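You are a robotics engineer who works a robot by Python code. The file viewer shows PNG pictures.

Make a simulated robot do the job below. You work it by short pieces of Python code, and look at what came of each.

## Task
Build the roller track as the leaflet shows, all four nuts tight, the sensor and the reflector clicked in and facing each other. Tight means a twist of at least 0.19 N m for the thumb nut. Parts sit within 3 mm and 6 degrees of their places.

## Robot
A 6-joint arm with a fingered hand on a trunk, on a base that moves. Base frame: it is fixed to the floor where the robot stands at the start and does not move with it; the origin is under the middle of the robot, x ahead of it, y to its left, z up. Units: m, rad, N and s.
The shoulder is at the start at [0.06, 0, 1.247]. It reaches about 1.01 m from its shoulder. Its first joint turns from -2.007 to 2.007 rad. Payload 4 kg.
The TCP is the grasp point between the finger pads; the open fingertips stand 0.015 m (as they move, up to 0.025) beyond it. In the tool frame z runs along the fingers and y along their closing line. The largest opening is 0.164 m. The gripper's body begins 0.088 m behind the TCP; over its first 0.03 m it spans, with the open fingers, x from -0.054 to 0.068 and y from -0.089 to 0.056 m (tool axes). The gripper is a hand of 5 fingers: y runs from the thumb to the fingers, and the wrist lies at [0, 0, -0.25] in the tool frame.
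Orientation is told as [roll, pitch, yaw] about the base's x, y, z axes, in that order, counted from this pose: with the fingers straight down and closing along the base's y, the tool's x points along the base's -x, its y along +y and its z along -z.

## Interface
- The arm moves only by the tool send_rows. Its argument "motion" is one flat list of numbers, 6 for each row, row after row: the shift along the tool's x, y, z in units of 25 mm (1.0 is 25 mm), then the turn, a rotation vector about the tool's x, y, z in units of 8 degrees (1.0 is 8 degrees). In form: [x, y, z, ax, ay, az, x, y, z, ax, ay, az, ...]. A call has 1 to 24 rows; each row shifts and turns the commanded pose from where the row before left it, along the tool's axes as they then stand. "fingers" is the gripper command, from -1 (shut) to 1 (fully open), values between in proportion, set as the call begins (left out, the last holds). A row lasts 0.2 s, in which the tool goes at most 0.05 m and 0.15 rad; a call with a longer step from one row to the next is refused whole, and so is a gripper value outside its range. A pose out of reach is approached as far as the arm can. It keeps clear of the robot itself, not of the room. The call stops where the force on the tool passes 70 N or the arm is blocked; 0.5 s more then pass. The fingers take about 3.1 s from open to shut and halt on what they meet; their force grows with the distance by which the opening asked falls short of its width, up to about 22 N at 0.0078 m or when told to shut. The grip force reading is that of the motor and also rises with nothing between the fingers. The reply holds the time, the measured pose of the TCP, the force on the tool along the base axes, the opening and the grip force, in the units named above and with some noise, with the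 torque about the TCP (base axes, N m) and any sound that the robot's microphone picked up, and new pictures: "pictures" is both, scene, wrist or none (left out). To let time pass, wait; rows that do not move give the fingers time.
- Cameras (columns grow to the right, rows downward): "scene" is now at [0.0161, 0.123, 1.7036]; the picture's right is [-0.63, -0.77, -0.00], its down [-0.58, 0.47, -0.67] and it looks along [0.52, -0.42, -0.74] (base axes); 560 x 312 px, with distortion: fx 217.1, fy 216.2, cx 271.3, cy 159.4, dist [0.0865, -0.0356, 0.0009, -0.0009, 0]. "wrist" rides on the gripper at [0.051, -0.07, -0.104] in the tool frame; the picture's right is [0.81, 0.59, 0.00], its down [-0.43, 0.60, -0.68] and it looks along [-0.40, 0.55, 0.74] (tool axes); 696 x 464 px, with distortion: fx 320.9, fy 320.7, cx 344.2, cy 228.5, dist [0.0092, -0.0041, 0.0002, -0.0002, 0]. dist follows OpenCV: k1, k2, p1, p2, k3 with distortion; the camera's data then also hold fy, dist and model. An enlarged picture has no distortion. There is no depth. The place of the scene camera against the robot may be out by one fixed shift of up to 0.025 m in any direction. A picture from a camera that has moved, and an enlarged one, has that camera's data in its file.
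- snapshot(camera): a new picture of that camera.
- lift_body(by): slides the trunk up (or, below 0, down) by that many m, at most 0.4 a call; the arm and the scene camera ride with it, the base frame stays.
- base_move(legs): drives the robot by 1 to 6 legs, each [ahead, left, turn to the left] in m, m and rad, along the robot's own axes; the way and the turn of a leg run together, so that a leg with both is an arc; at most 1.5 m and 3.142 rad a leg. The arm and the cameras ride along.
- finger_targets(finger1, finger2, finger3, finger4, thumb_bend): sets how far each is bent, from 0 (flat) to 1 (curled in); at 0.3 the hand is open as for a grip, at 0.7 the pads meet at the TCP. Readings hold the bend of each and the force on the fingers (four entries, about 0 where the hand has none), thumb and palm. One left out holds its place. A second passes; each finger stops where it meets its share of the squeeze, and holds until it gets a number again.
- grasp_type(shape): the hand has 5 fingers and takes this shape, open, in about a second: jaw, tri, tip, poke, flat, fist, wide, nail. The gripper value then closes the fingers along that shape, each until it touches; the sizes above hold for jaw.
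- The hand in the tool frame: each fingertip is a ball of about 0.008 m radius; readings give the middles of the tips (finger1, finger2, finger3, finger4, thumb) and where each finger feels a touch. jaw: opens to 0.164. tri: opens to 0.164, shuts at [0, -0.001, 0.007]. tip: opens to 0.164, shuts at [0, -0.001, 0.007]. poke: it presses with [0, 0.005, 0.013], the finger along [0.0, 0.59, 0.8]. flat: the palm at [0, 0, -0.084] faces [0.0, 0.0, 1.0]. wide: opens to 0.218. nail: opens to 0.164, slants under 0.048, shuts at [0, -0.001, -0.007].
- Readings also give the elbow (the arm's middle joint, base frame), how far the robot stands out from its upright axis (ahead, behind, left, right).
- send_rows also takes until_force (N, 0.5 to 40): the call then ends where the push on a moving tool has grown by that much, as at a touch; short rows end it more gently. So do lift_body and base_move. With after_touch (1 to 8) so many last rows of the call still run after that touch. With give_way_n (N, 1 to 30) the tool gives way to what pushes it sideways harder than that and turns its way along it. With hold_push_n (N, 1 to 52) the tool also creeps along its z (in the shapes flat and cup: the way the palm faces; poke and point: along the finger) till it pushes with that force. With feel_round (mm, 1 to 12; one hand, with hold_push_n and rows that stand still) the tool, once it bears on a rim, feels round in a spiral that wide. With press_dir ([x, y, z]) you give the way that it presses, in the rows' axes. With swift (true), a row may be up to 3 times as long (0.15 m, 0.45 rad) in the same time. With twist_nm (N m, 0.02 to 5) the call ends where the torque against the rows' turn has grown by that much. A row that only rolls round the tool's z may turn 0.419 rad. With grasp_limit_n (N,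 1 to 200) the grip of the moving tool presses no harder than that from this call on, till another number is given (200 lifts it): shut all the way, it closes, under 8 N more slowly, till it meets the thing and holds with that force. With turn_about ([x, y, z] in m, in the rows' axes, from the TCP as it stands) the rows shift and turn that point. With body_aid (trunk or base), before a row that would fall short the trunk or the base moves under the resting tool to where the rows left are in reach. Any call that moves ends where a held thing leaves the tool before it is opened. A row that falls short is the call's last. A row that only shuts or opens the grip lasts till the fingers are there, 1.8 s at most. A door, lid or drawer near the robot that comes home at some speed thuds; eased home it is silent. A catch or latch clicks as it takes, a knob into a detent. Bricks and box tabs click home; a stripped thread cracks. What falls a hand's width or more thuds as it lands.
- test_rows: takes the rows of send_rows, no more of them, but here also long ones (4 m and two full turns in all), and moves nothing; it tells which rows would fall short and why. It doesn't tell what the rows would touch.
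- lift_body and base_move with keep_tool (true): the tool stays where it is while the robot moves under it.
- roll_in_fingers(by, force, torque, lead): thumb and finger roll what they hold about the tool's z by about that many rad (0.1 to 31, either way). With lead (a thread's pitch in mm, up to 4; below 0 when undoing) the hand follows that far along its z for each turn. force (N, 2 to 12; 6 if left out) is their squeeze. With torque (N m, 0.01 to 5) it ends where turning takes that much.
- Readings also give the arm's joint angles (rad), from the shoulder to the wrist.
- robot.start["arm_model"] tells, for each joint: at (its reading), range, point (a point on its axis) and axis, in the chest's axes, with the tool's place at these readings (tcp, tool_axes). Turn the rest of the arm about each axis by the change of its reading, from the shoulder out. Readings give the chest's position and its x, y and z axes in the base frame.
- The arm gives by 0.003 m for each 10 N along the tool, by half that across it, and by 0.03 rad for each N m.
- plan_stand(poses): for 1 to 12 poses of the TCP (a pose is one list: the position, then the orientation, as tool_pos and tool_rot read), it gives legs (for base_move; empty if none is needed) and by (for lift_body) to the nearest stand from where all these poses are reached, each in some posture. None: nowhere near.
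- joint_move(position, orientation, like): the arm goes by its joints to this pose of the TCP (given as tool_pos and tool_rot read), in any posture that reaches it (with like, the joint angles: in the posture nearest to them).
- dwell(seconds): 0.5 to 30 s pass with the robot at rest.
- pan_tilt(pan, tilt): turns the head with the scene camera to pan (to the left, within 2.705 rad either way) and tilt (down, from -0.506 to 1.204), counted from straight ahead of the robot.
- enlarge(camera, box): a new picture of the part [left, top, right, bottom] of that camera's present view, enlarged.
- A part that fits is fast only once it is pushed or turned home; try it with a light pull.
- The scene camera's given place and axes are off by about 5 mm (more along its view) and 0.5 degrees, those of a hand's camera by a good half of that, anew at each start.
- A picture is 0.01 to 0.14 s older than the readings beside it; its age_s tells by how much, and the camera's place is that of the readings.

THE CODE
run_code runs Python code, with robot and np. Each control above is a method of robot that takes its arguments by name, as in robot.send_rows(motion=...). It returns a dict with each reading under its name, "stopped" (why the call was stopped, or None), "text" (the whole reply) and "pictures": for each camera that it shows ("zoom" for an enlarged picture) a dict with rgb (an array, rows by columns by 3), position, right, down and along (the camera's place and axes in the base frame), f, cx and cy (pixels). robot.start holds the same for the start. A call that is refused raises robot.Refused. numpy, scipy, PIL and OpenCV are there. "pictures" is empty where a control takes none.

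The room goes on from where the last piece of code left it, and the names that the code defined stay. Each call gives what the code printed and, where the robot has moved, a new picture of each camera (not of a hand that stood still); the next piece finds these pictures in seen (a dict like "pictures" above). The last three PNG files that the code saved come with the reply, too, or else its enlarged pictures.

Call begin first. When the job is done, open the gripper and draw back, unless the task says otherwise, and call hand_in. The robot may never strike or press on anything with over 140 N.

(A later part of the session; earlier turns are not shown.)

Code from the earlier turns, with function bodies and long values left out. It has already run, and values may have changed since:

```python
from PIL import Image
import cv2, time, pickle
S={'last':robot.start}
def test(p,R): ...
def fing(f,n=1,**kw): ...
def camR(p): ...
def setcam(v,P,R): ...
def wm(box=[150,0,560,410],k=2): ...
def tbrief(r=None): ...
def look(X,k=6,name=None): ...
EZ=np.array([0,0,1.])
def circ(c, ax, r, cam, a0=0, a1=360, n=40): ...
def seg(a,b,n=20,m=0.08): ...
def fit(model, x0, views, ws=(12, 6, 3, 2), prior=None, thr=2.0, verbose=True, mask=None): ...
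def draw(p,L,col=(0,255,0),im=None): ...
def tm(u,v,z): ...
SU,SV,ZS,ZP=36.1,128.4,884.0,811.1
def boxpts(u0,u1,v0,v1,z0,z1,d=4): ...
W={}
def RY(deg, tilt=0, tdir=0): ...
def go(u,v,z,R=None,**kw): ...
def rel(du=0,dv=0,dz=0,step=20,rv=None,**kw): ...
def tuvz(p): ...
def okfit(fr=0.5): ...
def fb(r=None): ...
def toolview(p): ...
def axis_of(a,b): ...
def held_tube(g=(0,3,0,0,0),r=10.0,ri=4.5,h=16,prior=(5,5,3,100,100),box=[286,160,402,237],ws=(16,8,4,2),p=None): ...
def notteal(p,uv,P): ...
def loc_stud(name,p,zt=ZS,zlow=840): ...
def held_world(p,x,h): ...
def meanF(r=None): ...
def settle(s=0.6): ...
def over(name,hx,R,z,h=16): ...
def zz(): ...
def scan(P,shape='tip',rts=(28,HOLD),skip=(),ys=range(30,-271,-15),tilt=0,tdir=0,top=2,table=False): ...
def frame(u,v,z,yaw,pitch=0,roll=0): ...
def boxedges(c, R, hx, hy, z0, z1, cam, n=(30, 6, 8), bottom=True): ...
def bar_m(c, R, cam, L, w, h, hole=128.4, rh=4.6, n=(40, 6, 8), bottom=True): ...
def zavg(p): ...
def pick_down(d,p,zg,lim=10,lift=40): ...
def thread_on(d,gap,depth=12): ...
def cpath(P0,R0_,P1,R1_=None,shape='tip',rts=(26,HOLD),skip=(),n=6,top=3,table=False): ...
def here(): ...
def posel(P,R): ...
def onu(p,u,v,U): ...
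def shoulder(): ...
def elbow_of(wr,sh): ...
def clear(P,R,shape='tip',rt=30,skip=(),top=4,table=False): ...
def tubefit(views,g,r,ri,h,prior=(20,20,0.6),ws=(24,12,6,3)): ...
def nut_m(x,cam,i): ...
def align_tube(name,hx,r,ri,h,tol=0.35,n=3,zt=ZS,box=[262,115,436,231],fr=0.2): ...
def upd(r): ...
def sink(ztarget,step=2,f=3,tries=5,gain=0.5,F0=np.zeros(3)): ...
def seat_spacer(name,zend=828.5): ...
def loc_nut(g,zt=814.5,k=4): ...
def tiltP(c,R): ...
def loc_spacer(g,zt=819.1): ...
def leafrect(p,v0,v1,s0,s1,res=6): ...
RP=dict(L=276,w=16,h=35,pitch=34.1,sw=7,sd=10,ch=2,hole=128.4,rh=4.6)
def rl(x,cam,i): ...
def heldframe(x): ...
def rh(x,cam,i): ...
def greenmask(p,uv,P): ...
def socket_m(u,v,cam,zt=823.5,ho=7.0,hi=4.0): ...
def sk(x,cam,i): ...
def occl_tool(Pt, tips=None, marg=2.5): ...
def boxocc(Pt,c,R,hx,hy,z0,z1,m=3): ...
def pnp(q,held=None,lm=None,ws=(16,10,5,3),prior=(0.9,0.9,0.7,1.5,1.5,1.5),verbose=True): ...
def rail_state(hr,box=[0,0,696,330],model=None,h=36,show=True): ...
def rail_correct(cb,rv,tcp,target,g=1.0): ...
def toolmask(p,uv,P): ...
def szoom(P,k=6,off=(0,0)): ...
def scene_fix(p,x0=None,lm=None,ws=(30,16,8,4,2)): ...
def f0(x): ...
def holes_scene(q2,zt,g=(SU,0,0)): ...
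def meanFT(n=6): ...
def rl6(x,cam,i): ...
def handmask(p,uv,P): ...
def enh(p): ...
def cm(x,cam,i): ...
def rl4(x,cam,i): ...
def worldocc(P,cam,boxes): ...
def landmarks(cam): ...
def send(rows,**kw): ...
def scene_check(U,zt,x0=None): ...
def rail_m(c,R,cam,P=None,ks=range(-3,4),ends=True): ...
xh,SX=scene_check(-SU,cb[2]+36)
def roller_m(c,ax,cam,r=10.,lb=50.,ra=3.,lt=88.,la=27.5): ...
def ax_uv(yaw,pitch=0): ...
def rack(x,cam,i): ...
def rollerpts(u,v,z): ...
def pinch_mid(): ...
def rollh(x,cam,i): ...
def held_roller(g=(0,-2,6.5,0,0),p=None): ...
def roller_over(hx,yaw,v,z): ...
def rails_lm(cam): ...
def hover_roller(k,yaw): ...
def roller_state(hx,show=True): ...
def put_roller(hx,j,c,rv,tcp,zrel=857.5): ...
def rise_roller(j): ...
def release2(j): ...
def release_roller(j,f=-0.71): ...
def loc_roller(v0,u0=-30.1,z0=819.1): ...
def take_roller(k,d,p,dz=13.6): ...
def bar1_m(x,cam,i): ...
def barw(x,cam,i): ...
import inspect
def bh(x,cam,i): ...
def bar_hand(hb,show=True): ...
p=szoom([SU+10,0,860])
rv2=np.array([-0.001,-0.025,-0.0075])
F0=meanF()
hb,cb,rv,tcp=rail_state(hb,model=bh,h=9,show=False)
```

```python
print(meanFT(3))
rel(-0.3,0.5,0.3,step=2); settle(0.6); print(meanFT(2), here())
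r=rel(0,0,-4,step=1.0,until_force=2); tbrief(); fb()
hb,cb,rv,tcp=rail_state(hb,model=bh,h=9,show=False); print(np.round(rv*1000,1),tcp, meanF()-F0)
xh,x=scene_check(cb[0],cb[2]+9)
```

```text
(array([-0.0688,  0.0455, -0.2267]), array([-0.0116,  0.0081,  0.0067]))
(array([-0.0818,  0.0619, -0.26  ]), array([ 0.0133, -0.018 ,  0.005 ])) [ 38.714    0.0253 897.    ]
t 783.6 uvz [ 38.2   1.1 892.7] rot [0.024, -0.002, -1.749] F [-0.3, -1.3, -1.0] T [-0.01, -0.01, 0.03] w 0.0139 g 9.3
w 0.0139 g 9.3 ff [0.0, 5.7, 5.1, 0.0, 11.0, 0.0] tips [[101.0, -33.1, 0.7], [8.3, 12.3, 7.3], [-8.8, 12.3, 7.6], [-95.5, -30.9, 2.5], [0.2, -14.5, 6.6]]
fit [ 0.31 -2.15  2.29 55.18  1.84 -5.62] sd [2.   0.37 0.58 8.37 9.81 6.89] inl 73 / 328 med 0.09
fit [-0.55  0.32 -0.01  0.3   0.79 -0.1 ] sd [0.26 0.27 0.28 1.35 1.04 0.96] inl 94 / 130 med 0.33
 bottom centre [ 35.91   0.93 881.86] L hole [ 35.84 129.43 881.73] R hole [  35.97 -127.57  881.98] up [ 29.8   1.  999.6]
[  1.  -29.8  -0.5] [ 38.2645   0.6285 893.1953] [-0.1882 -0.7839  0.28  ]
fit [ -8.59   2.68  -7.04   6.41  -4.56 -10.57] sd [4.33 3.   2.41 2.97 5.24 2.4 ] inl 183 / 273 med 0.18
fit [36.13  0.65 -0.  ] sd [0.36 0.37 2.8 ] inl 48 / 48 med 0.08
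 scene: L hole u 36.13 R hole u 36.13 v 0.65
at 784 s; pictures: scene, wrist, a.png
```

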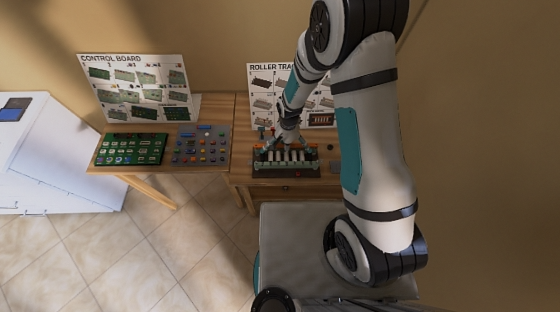

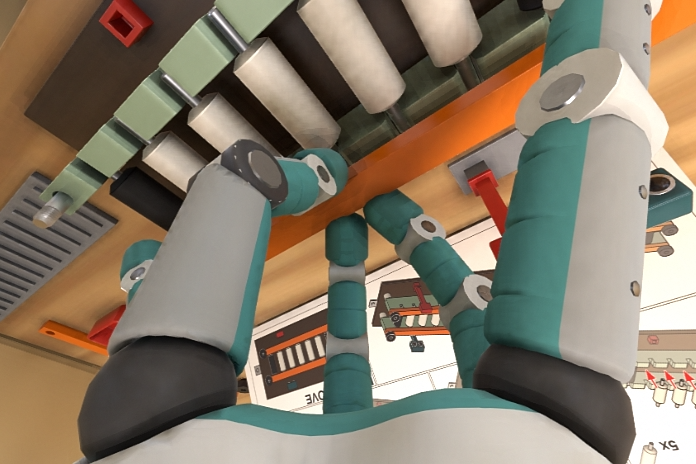

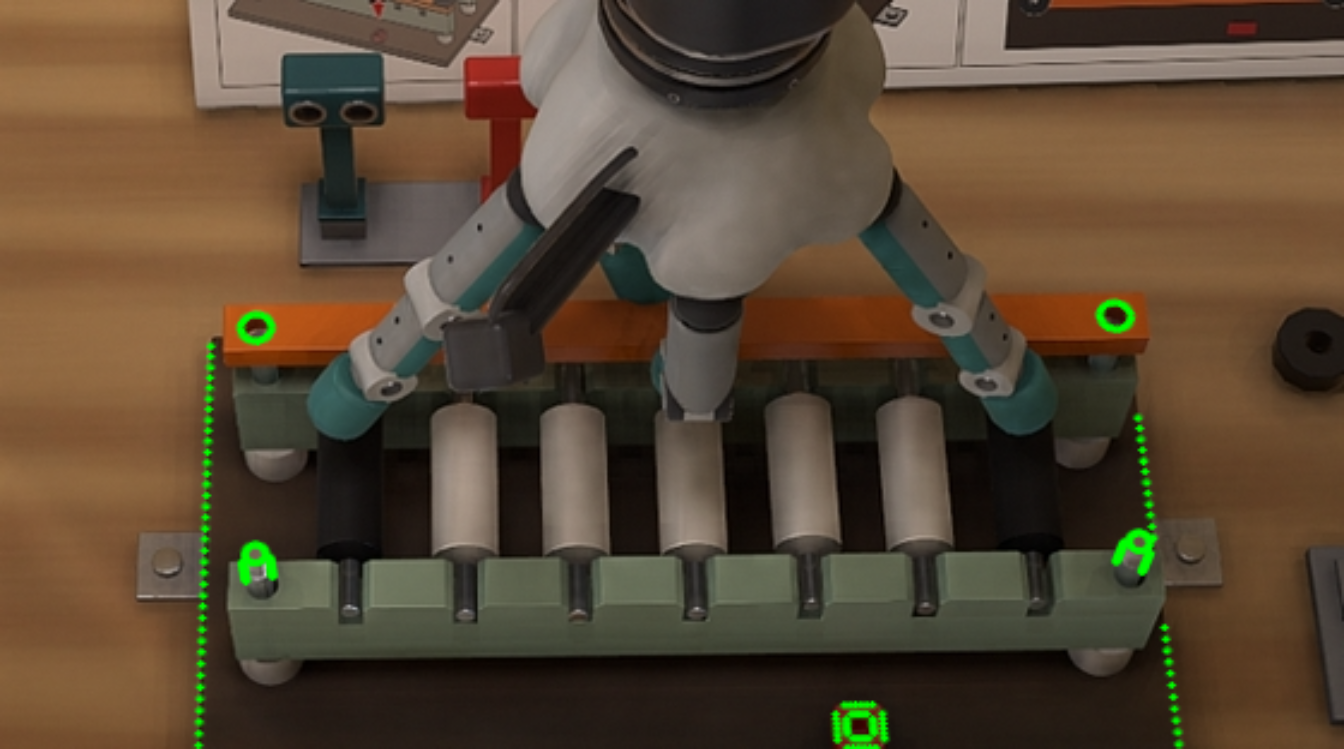

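```python
rel(0,-0.4,-1,step=1)
ok=sink(878.0,step=1.5,f=2.5,F0=F0); print(ok); tbrief(); fb()
hb,cb,rv,tcp=rail_state(hb,model=bh,h=9,show=False); print(np.round(rv*1000,1),tcp, meanF()-F0)
p=szoom([SU,0,860]); Image.fromarray(cv2.resize(p['rgb'],None,fx=2.6,fy=2.6,interpolation=cv2.INTER_CUBIC)).save('a.png')
```

```text
STOP: stopped in row 9: the force on the tool changed by as much a
  z 880.0 F [-0.3   0.28  0.07]
  STOP: stopped in row 2: the force on the tool changed by as much a
  z 879.8 F [-1.2   0.21  1.08]
  STOP: stopped in row 2: the force on the tool changed by as much a
  z 879.8 F [0.12 0.35 0.81]
  STOP: stopped in row 2: the force on the tool changed by as much a
  z 879.8 F [-0.25  0.32  0.9 ]
  STOP: stopped in row 2: the force on the tool changed by as much a
  z 878.1 F [-0.23  0.57  0.86]
True
t 796.1 uvz [ 37.8   0.4 878.1] rot [0.024, -0.002, -1.749] F [0.3, -0.1, -0.4] T [-0.03, 0.02, -0.02] w 0.0143 g 8.8
w 0.0143 g 8.8 ff [0.0, 6.1, 4.6, 0.1, 11.7, 0.0] tips [[101.0, -33.1, 0.7], [8.3, 12.3, 7.3], [-9.1, 12.7, 6.3], [-95.5, -30.9, 2.5], [0.2, -14.5, 6.6]]
fit [ 0.31 -1.97  2.39 59.59 -2.41 -7.52] sd [ 2.    0.37  0.59  8.87 10.12  7.12] inl 69 / 328 med 0.09
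fit [-0.89  0.02 -0.38  0.33  0.18 -0.59] sd [0.23 0.24 0.27 1.34 0.98 0.89] inl 100 / 133 med 0.22
 bottom centre [ 35.99   0.41 867.11] L hole [ 35.82 128.91 866.64] R hole [  36.16 -128.09  867.58] up [ 35.7   3.7 999.4]
[  3.7 -35.7  -1.3] [ 38.227    0.1284 878.5451] [-0.0263  0.4421  1.08  ]
at 797 s; pictures: scene, wrist, a.png
```

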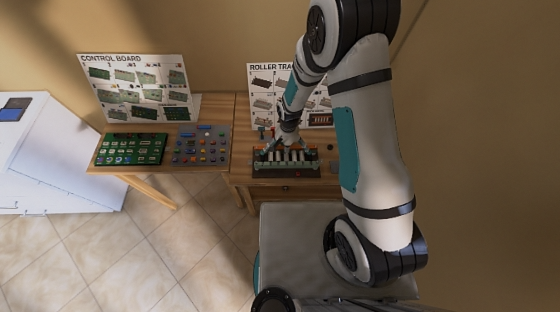

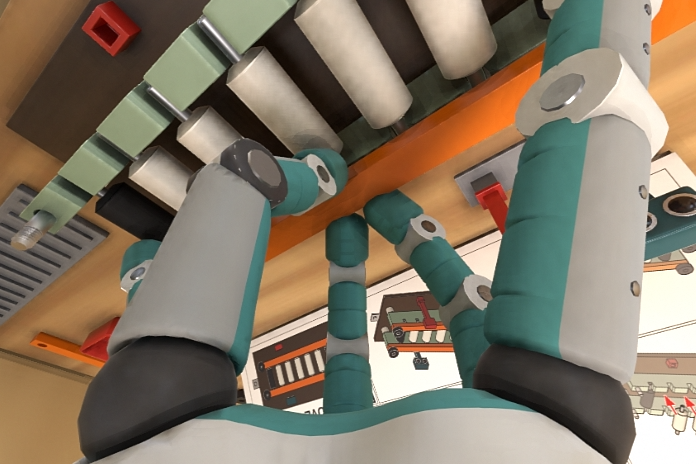

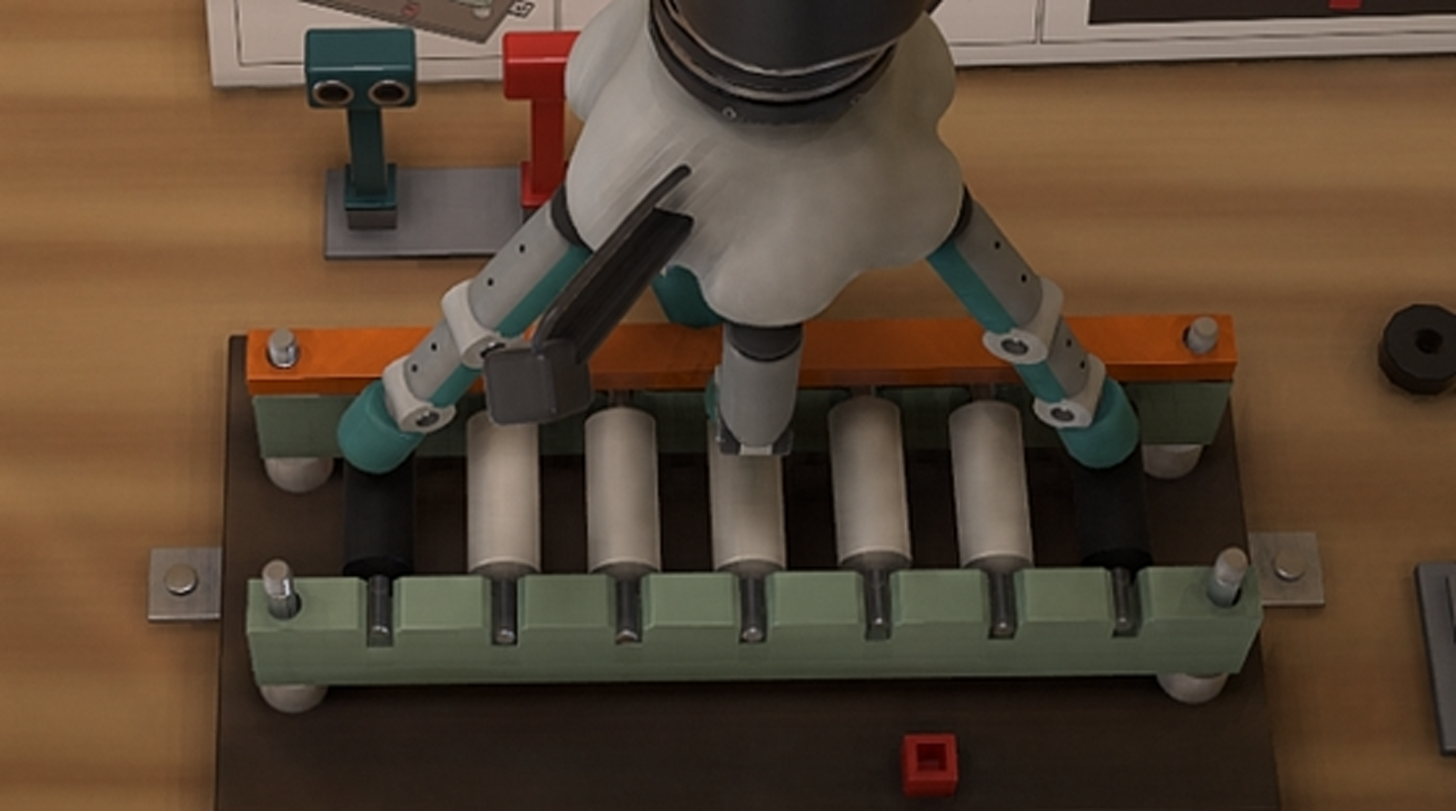

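```python
rel(0,0,0.7,step=1)
r=fing(-0.72); fb(); print(r['text'][-300:])
settle(0.6)
rel(0,0,35,step=6); tbrief(); fb()
p=szoom([SU,0,860]); Image.fromarray(cv2.resize(p['rgb'],None,fx=2.6,fy=2.6,interpolation=cv2.INTER_CUBIC)).save('a.png')
settle(0.6); q=wm([0,0,696,330],3); q2=pnp(q)
xb=fit(barw,[SU,0,872.4,1570.8],[q2],ws=(14,8,4,2),prior=(0.5,0.3,3,3),mask=notteal,thr=1.2)
Image.fromarray(cv2.resize(draw(q2,barw(xb,q2['position'],0)),None,fx=0.7,fy=0.7,interpolation=cv2.INTER_AREA)).save('b.png')
```

```text
w 0.0217 g 0.1 ff [0.0, 0.0, 0.0, 0.0, 0.4, 0.1] tips [[101.0, -33.1, 0.7], [12.3, 15.0, 6.8], [-11.1, 14.5, 5.8], [-95.5, -30.9, 2.5], [-0.3, -19.7, 7.4]]
-3.316]
trunk travel left (down, up): [-0.795, 0.195]
robot x, y, heading: [0.0192, -0.106, -0.178]
stands out: [0.547, 0.342, 0.308, 0.308]
chest position: [0.0234, -0.1042, 1.2669]
chest axes: [[0.9848, -0.1738, -0.0015], [0.1738, 0.9848, -0.0014], [0.0018, 0.0011, 1.0]]
head pan, tilt: [0.0, 1.1]
t 800.7 uvz [ 36.7   0.8 914.3] rot [0.024, -0.002, -1.748] F [0.6, -0.7, 0.1] T [0.0, -0.02, 0.01] w 0.0231 g 0.0
w 0.0231 g 0.0 ff [0.0, 0.0, 0.0, 0.1, 0.1, 0.0] tips [[108.9, -34.3, -6.7], [12.3, 15.0, 6.8], [-10.7, 16.3, 5.5], [-111.5, -36.1, -10.3], [-0.4, -19.5, 7.1]]
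fit [ 0.51  0.06 -0.5   0.34 -0.64 -0.21] sd [0.28 0.31 0.22 1.22 0.98 0.92] inl 114 / 141 med 0.33
fit [  36.09   -0.    875.57 1570.96] sd [0.24 0.3  0.49 0.86] inl 110 / 328 med 0.1
at 801 s; pictures: scene, wrist, a.png, b.png
```

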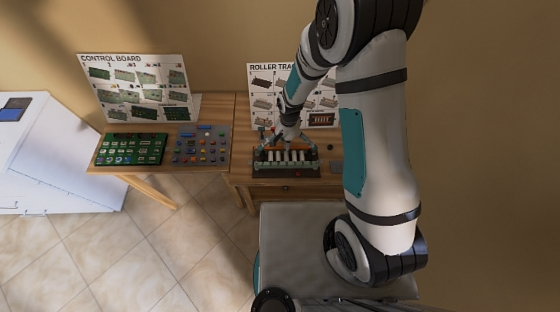

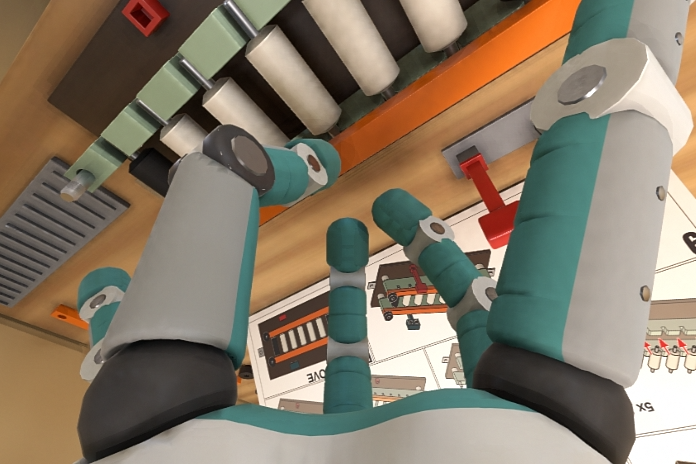

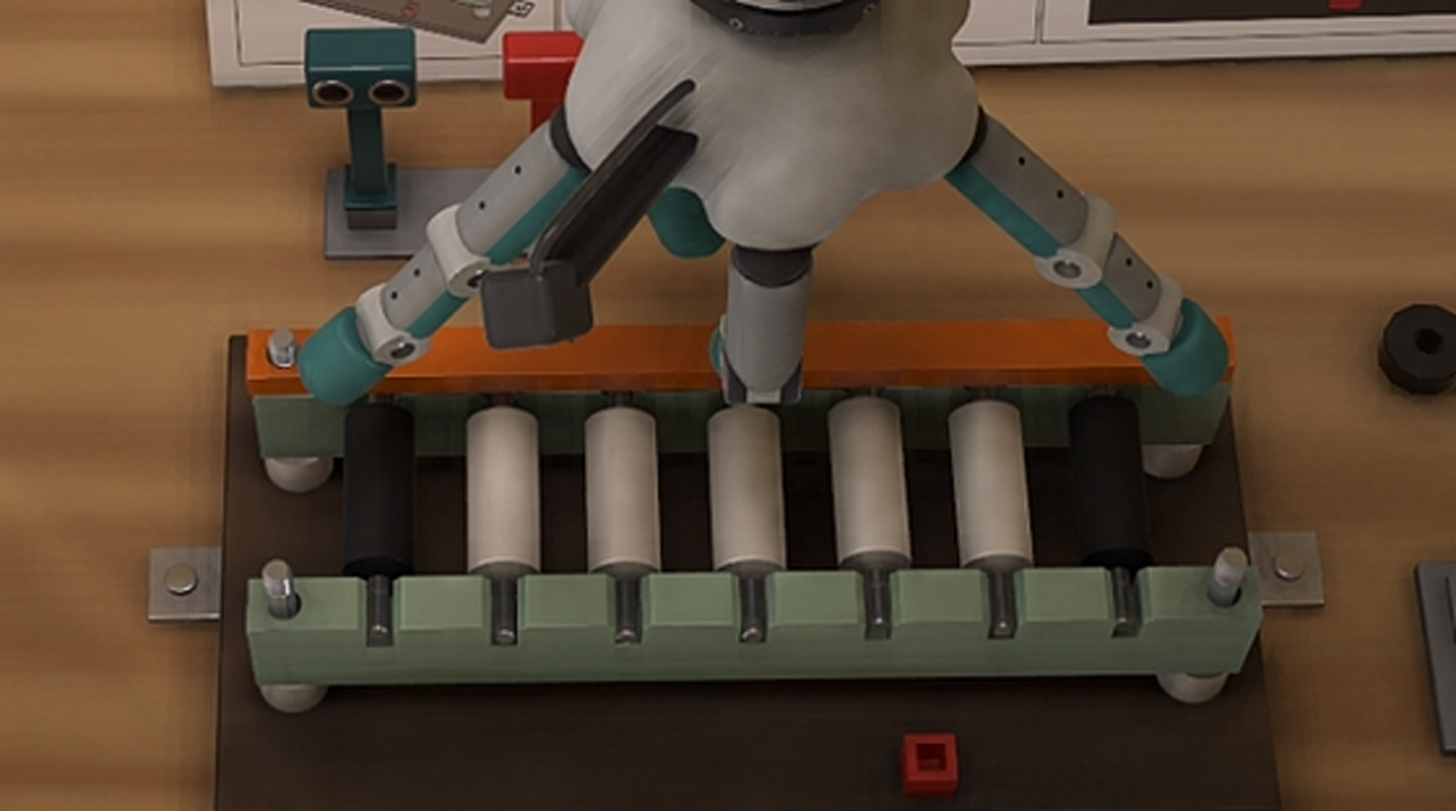

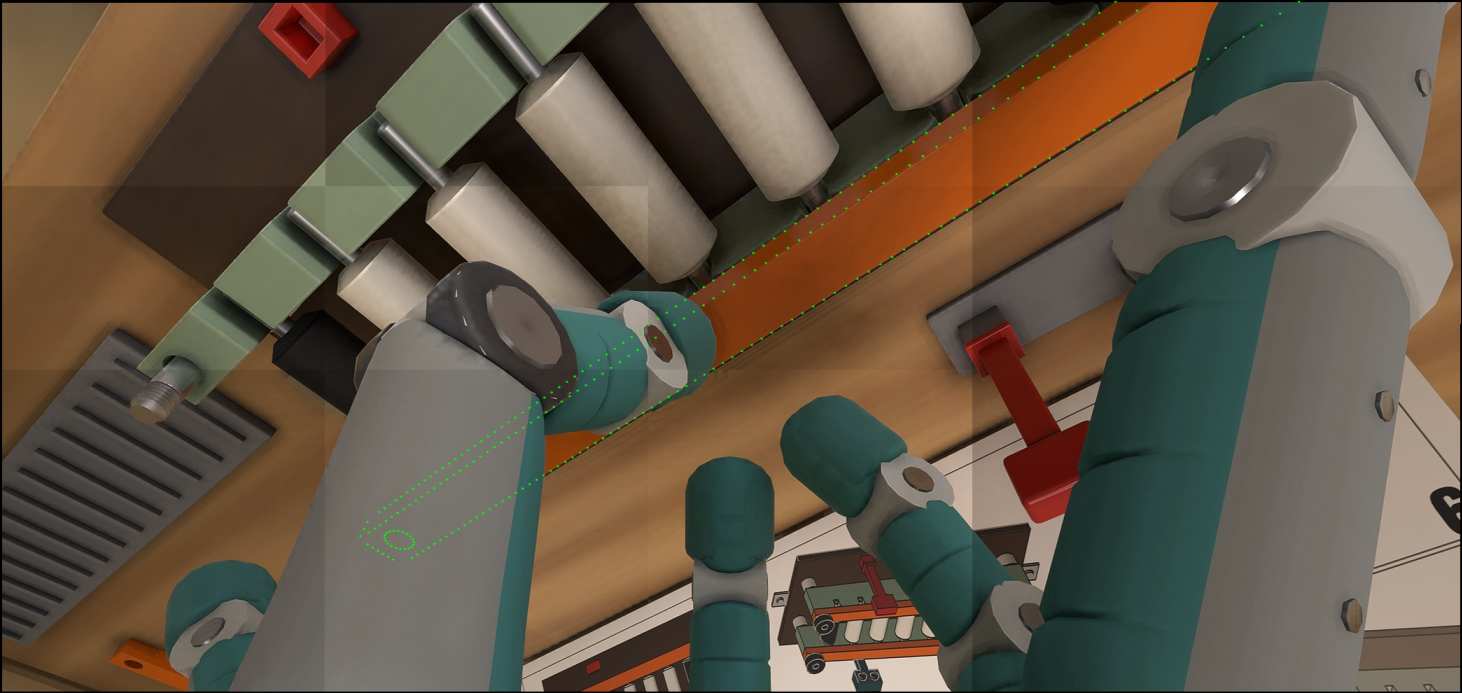

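```python
W['bar1']=boxpts if False else W['bar1']
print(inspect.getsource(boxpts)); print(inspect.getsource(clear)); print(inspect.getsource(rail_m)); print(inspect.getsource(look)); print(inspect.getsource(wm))
print(type(W['bar1']), np.array(W['railB']).min(0), np.array(W['railB']).max(0))
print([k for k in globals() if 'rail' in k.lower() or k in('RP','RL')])
```

```text
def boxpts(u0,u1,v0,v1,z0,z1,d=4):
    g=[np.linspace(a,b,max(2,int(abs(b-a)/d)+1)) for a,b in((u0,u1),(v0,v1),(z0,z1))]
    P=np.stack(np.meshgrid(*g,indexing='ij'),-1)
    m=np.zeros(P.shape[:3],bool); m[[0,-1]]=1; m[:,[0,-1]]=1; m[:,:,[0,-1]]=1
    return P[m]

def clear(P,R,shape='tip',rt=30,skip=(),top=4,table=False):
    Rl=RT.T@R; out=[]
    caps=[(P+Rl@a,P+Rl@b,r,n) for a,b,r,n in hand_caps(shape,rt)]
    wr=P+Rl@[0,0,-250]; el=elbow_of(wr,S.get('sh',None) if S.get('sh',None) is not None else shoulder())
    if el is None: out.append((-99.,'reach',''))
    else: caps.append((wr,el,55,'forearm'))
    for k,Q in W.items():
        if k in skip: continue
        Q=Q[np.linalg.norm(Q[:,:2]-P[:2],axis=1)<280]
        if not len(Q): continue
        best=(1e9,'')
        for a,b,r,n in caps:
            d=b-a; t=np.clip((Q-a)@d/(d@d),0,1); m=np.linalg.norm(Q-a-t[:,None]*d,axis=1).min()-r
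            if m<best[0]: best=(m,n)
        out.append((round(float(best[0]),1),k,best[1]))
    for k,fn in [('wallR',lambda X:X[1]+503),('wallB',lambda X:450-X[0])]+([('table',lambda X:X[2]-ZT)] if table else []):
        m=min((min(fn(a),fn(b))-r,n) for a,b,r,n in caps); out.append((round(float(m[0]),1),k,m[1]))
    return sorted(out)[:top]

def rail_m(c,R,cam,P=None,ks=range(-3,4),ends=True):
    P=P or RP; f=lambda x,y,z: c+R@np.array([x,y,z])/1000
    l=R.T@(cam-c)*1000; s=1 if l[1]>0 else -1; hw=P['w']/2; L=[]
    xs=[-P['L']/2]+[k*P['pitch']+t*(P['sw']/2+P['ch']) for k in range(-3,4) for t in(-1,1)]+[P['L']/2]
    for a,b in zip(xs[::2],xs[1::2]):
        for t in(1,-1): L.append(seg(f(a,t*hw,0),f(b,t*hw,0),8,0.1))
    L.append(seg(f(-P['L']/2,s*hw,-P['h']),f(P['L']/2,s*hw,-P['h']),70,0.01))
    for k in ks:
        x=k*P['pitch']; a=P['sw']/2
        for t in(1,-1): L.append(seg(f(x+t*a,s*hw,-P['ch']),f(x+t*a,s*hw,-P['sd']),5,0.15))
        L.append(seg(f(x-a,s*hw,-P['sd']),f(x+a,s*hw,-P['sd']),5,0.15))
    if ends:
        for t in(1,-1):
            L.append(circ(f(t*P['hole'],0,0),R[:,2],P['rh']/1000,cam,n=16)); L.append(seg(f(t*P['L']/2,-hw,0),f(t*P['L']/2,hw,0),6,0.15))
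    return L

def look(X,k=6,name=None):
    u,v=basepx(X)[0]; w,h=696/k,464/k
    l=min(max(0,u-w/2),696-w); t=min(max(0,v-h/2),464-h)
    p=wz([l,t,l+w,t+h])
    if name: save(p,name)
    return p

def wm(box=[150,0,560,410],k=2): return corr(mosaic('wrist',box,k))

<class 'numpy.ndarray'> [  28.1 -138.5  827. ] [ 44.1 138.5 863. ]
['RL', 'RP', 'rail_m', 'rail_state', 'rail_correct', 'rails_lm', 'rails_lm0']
at 801 s; pictures: none, as the robot has not moved
```

```python
print(RP)
W['bar1']=boxpts(28,44,-138.5,138.5,866,876)
R1=RY(0)
P1=(10,-150,925)
print(cpath(here(),RY(-90),(36,-100,950),RY(-90)), cpath((36,-100,950),RY(-90),(10,-165,950),R1), cpath((10,-165,950),R1,(10,-165,915),R1))
print(test(tm(10,-165,950),R1))
```

```text
{'L': 277, 'w': 16, 'h': 36, 'pitch': 34, 'sw': 7.4, 'sd': 10.6, 'ch': 2, 'hole': 128.5, 'rh': 4.6}
[(23.5, 'bar1', 'f3.2'), (32.9, 'slot0', 'f5.2'), (34.1, 'slot3', 'f1.2')] [(50.5, 'studBR', 'f3.2'), (58.0, 'studFR', 'f2.2'), (58.5, 'bar1', 'f2.2')] [(19.7, 'studBR', 'f3.2'), (24.1, 'bar1', 'f3.2'), (30.3, 'studFR', 'f2.2')]
every row is in reach
fingertips at the last pose, as now bent (base frame): [[0.359, -0.242, 0.957], [0.462, -0.21, 0.943], [0.485, -0.213, 0.944], [0.575, -0.282, 0.96], [0.468, -0.246, 0.943]]
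at 801 s; pictures: scene, wrist
```

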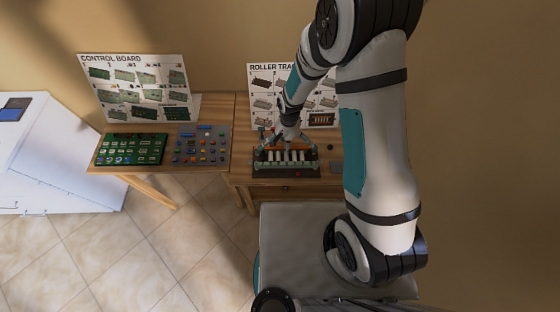

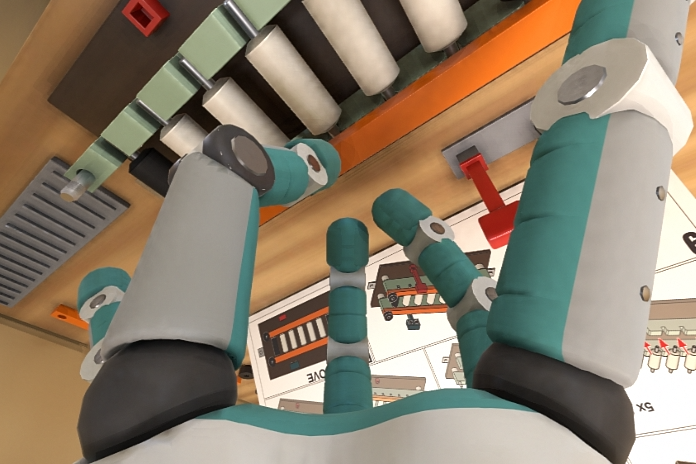

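```python
go(36,0,950,RY(-90),step=0.015); go(36,-100,950,RY(-90),step=0.02); go(0,-195,950,R1,step=0.02)
fing(-0.3)
print(cpath((0,-195,950),R1,(0,-195,890),R1,rts=(40,)))
go(0,-195,890,R1,step=0.015); settle(0.8)
p=look(tm(36,-135,864),5); Image.fromarray(cv2.resize(p['rgb'],None,fx=2,fy=2,interpolation=cv2.INTER_CUBIC)).save('a.png')
```

```text
[(16.4, 'bar1', 'f3.2'), (19.6, 'studBR', 'f3.1'), (19.6, 'studFR', 'f2.1')]
at 810 s; pictures: scene, wrist, a.png
```

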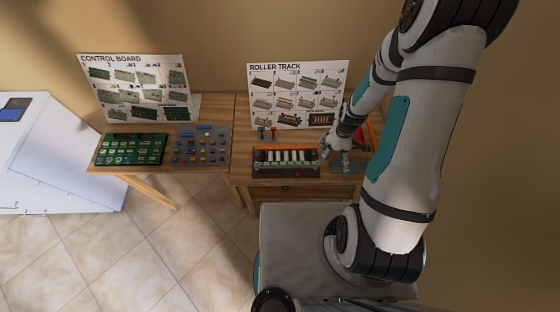

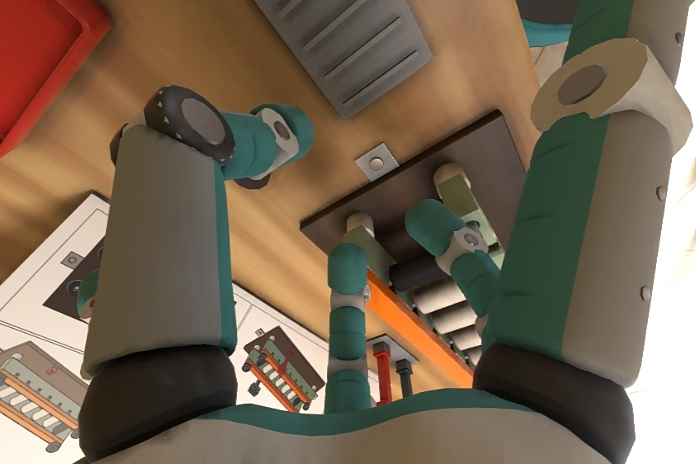

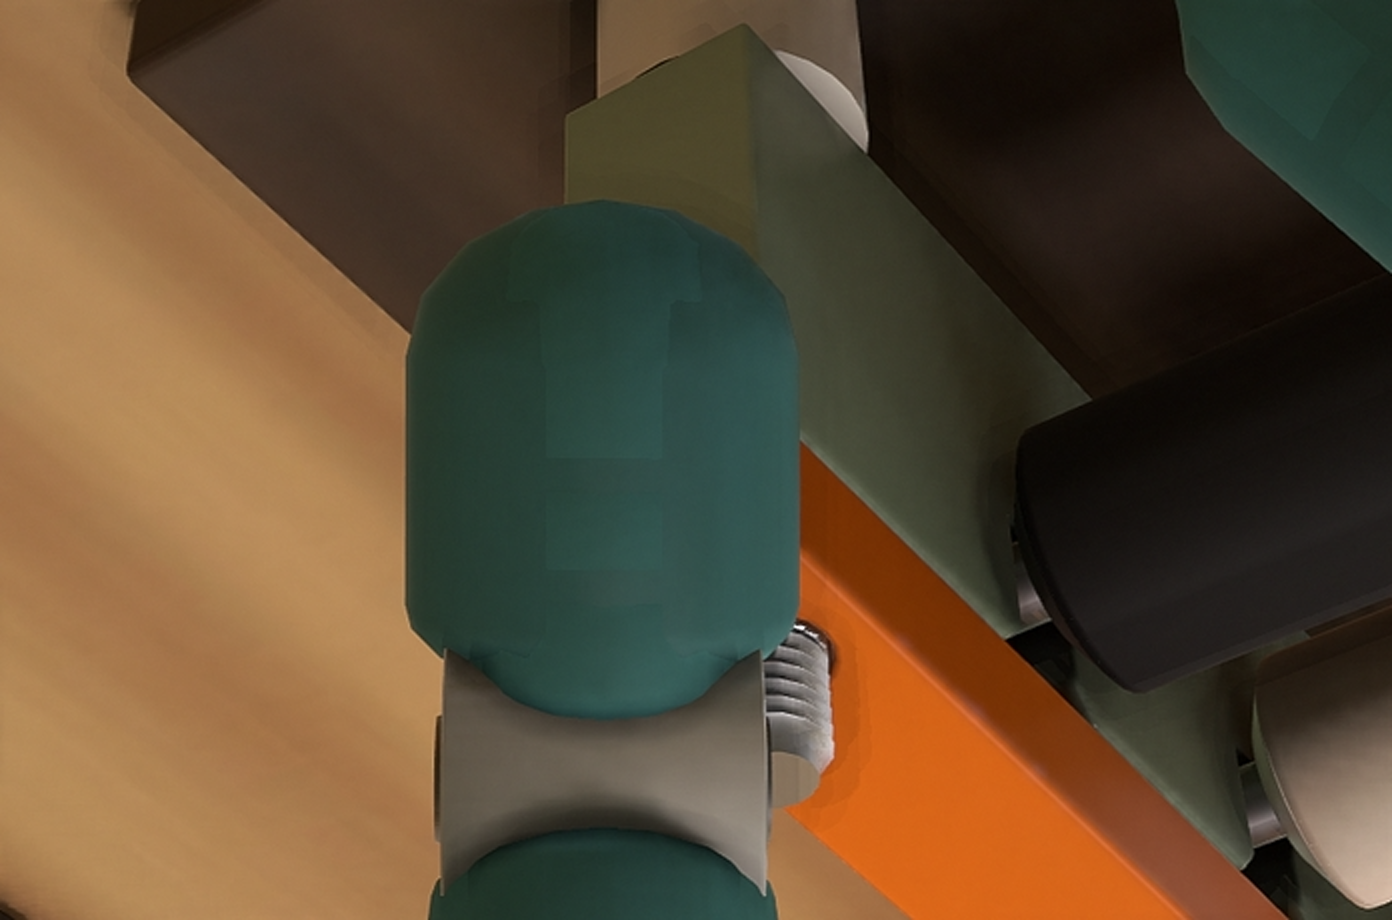

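```python
print(cpath((0,-195,890),R1,(22,-203,890),R1,rts=(40,)))
go(22,-203,890,R1,step=0.01); settle(0.8)
q=wm([300,100,580,410],3); q2=pnp(q)
def rw(x,cam,i):
    c,R=frame(x[0],x[1],x[2],x[3]); return rail_m(c,R,cam)
im=draw(q2,barw([SU,0,872.4,1570.8],q2['position'],0)); im=draw(q2,q2['lm'],(255,255,0),im)
print(im.shape)
Image.fromarray(cv2.resize(im,None,fx=1.3,fy=1.3,interpolation=cv2.INTER_CUBIC)).save('b.png')
p=look(tm(36,-125,864),5); Image.fromarray(cv2.resize(p['rgb'],None,fx=2,fy=2,interpolation=cv2.INTER_CUBIC)).save('a.png')
```

```text
[(16.4, 'bar1', 'f3.2'), (19.6, 'studBR', 'f3.1'), (19.6, 'studFR', 'f2.1')]
fit [ 0.47 -1.79 -0.06 -1.09  0.08 -0.41] sd [0.31 0.37 0.35 1.35 1.24 1.19] inl 91 / 140 med 0.33
(930, 840, 3)
at 812 s; pictures: scene, wrist, b.png, a.png
```

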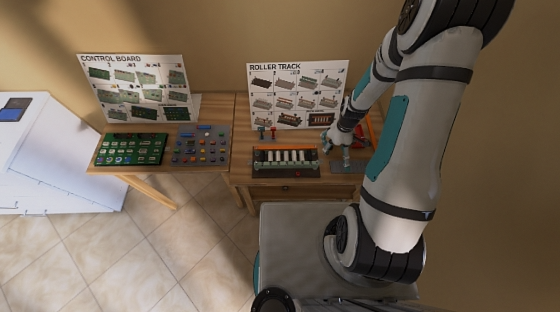

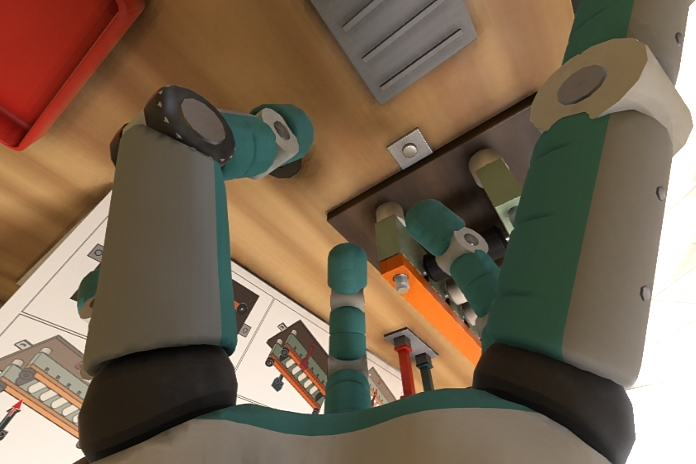

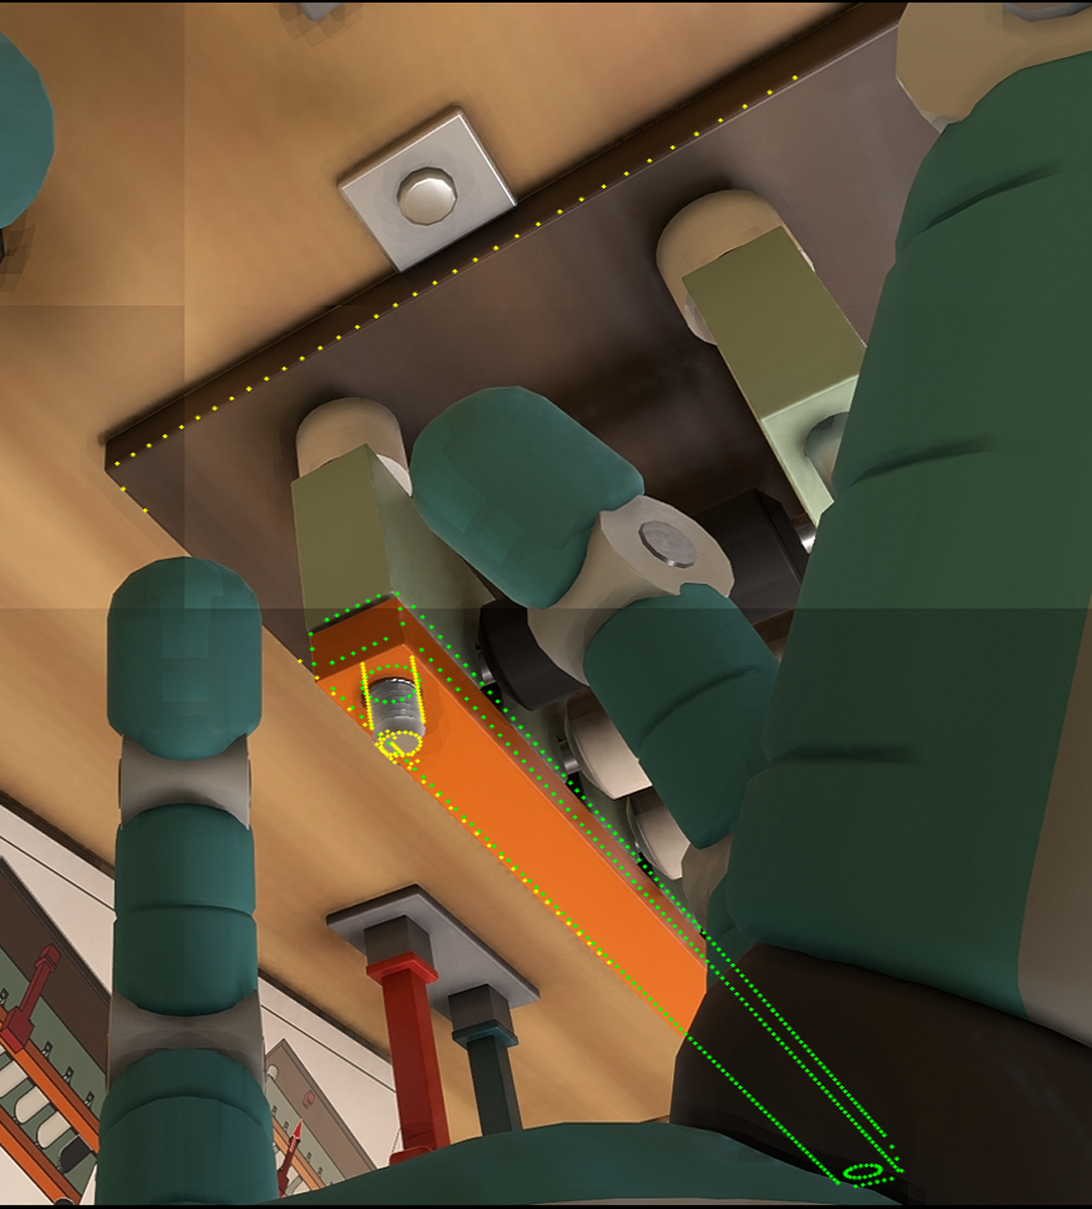

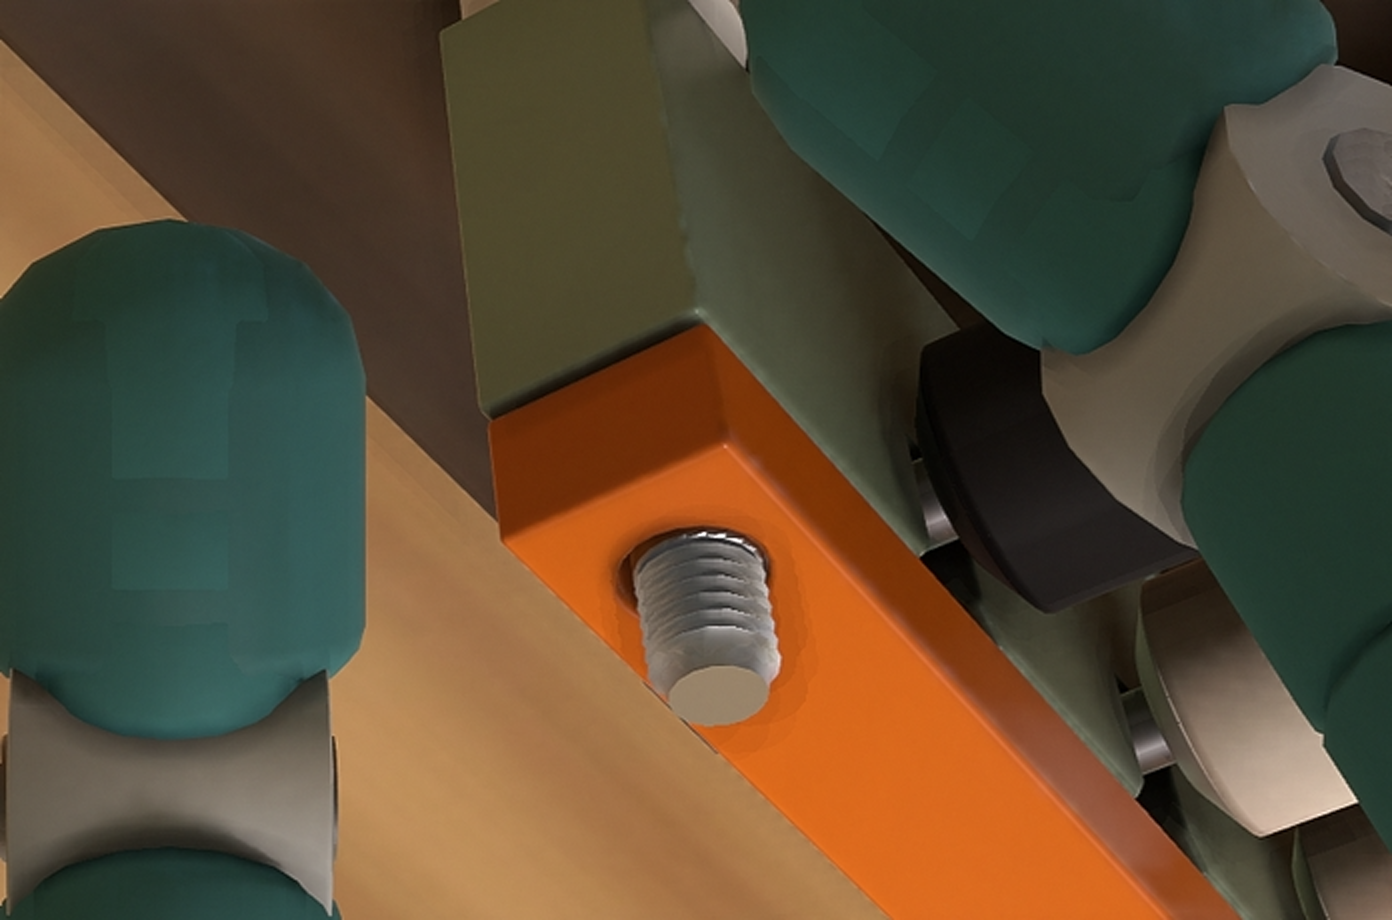

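```python
q=wm([330,150,530,350],6); q2=dict(q); 
qq=wm([300,100,580,410],3); S['zlow']['BR']=877; S['zlow']['BL']=877; qq2=pnp(qq)
setcam(q2,qq2['position']+(q['position']-qq['position']),camR(qq2)@camR(qq).T@camR(q))
def endm(x,cam,i):
    ur,vr,zr,zb0,ub,vb,zb,h,zs=x
    f=lambda u,v,z: tm(u,v,z)
    L=[seg(f(ur-8,vr,zr),f(ur+8,vr,zr),20,0.1),seg(f(ur-8,vr,zb0),f(ur+8,vr,zb0),20,0.1),seg(f(ur-8,vr,zb0),f(ur-8,vr,zr),20,0.1),seg(f(ur+8,vr,zb0),f(ur+8,vr,zr),20,0.1),seg(f(ur-8,vr,zb0),f(ur-8,vr+10,zb0),10,0.1)]
    L+=[seg(f(ub-8,vb,zb),f(ub+8,vb,zb),20,0.1),seg(f(ub-8,vb,zb-h),f(ub+8,vb,zb-h),20,0.1),seg(f(ub+8,vb,zb-h),f(ub+8,vb,zb),10,0.1),seg(f(ub+8,vb,zb),f(ub+8,vb+100,zb),40,0.02),seg(f(ub-8,vb,zb),f(ub-8,vb+100,zb),40,0.02),seg(f(ub-8,vb,zb-h),f(ub-8,vb+100,zb-h),40,0.02)]
    L+=[circ(f(SU,-SV,zs),EZ,0.003,cam,n=24)]
    return L
x=fit(endm,[36.1,-138.5,863.4,827.3,36.1,-138.5,874.5,9,884],[q2],ws=(10,6,4,2),prior=[0.7,0.5,2,1,0.5,0.4,2,1,1],thr=1.2)
im=draw(q2,endm(x,q2['position'],0)); print(im.shape); Image.fromarray(im).save('a.png')
```

```text
fit [ 0.48 -1.79 -0.06 -1.09  0.04 -0.35] sd [0.3  0.37 0.35 1.35 1.23 1.19] inl 106 / 140 med 0.31
fit [  36.78 -138.6   864.36  827.57   36.35 -138.5   874.5     9.3   883.96] sd [0.18 0.35 0.36 0.46 0.15 0.31 0.28 0.12 0.07] inl 223 / 284 med 0.21
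(1200, 1200, 3)
at 812 s; pictures: a.png
```

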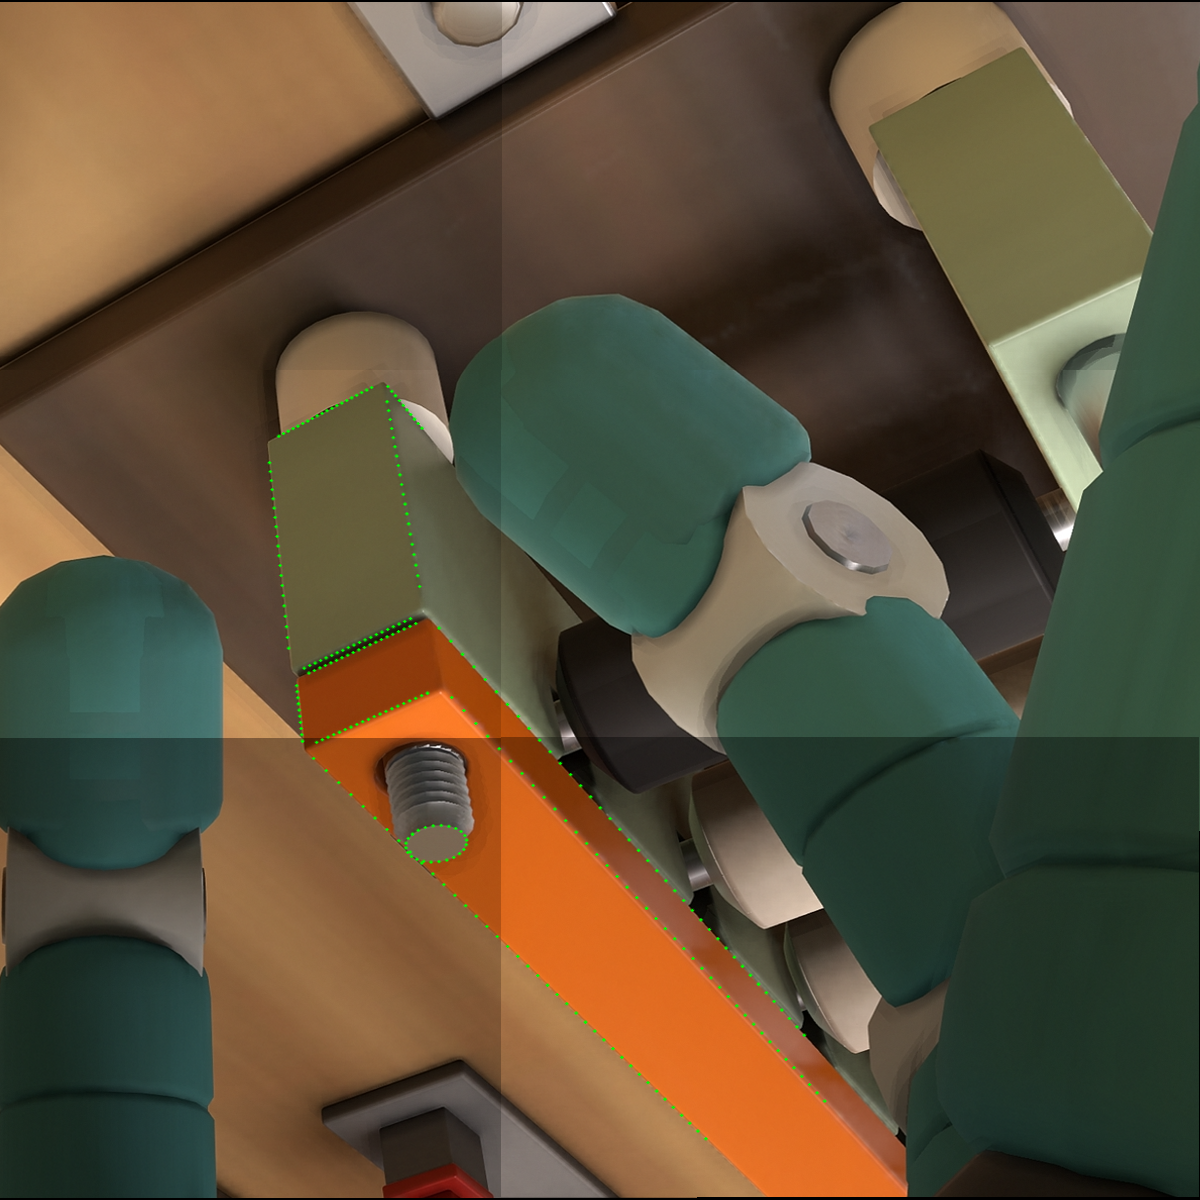

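```python
R2=RY(-135)
print(cpath((22,-203,950),R1,(0,0,960),RY(-70),rts=(40,)),cpath((0,0,960),RY(-70),(0,196,950),R2,rts=(40,)),cpath((0,196,950),R2,(0,196,890),R2,rts=(40,)))
go(22,-203,950,R1,step=0.02)
print(test(tm(0,196,890),R2)[:80] if isinstance(test(tm(0,196,890),R2),str) else '')
```

```text
[(53.4, 'studBR', 'f3.2'), (59.8, 'studFR', 'f5.2'), (60.7, 'bar1', 'f3.2')] [(54.5, 'studBL', 'f2.2'), (54.5, 'studFL', 'f5.2'), (61.7, 'bar1', 'f3.2')] [(20.0, 'bar1', 'f3.2'), (25.0, 'studBL', 'f3.1'), (25.9, 'railB', 'f3.2')]
every row is in reach
fingertips at the last pose, as now bent (base frame): [[0
at 813 s; pictures: scene, wrist
```

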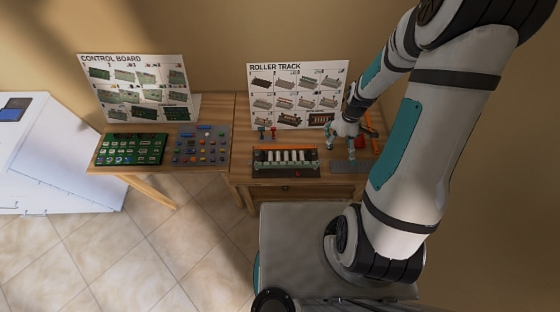

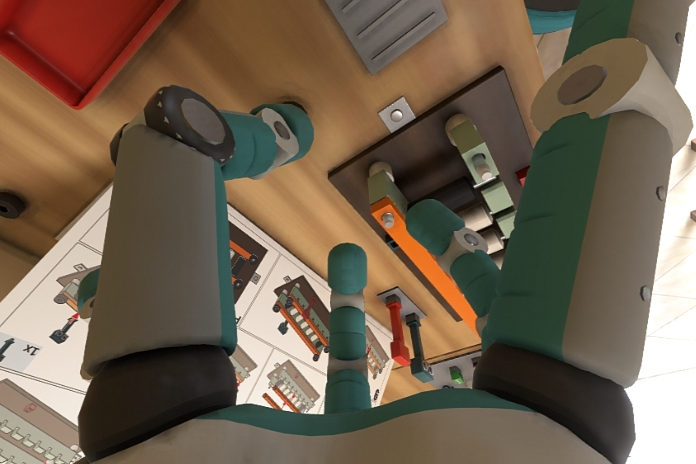

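```python
go(0,0,960,RY(-70),step=0.025); go(0,196,950,R2,step=0.025); go(0,196,892,R2,step=0.015); settle(0.8)
p=look(tm(36,132,864),5); Image.fromarray(cv2.resize(p['rgb'],None,fx=2,fy=2,interpolation=cv2.INTER_CUBIC)).save('a.png')
```

```text
at 819 s; pictures: scene, wrist, a.png
```

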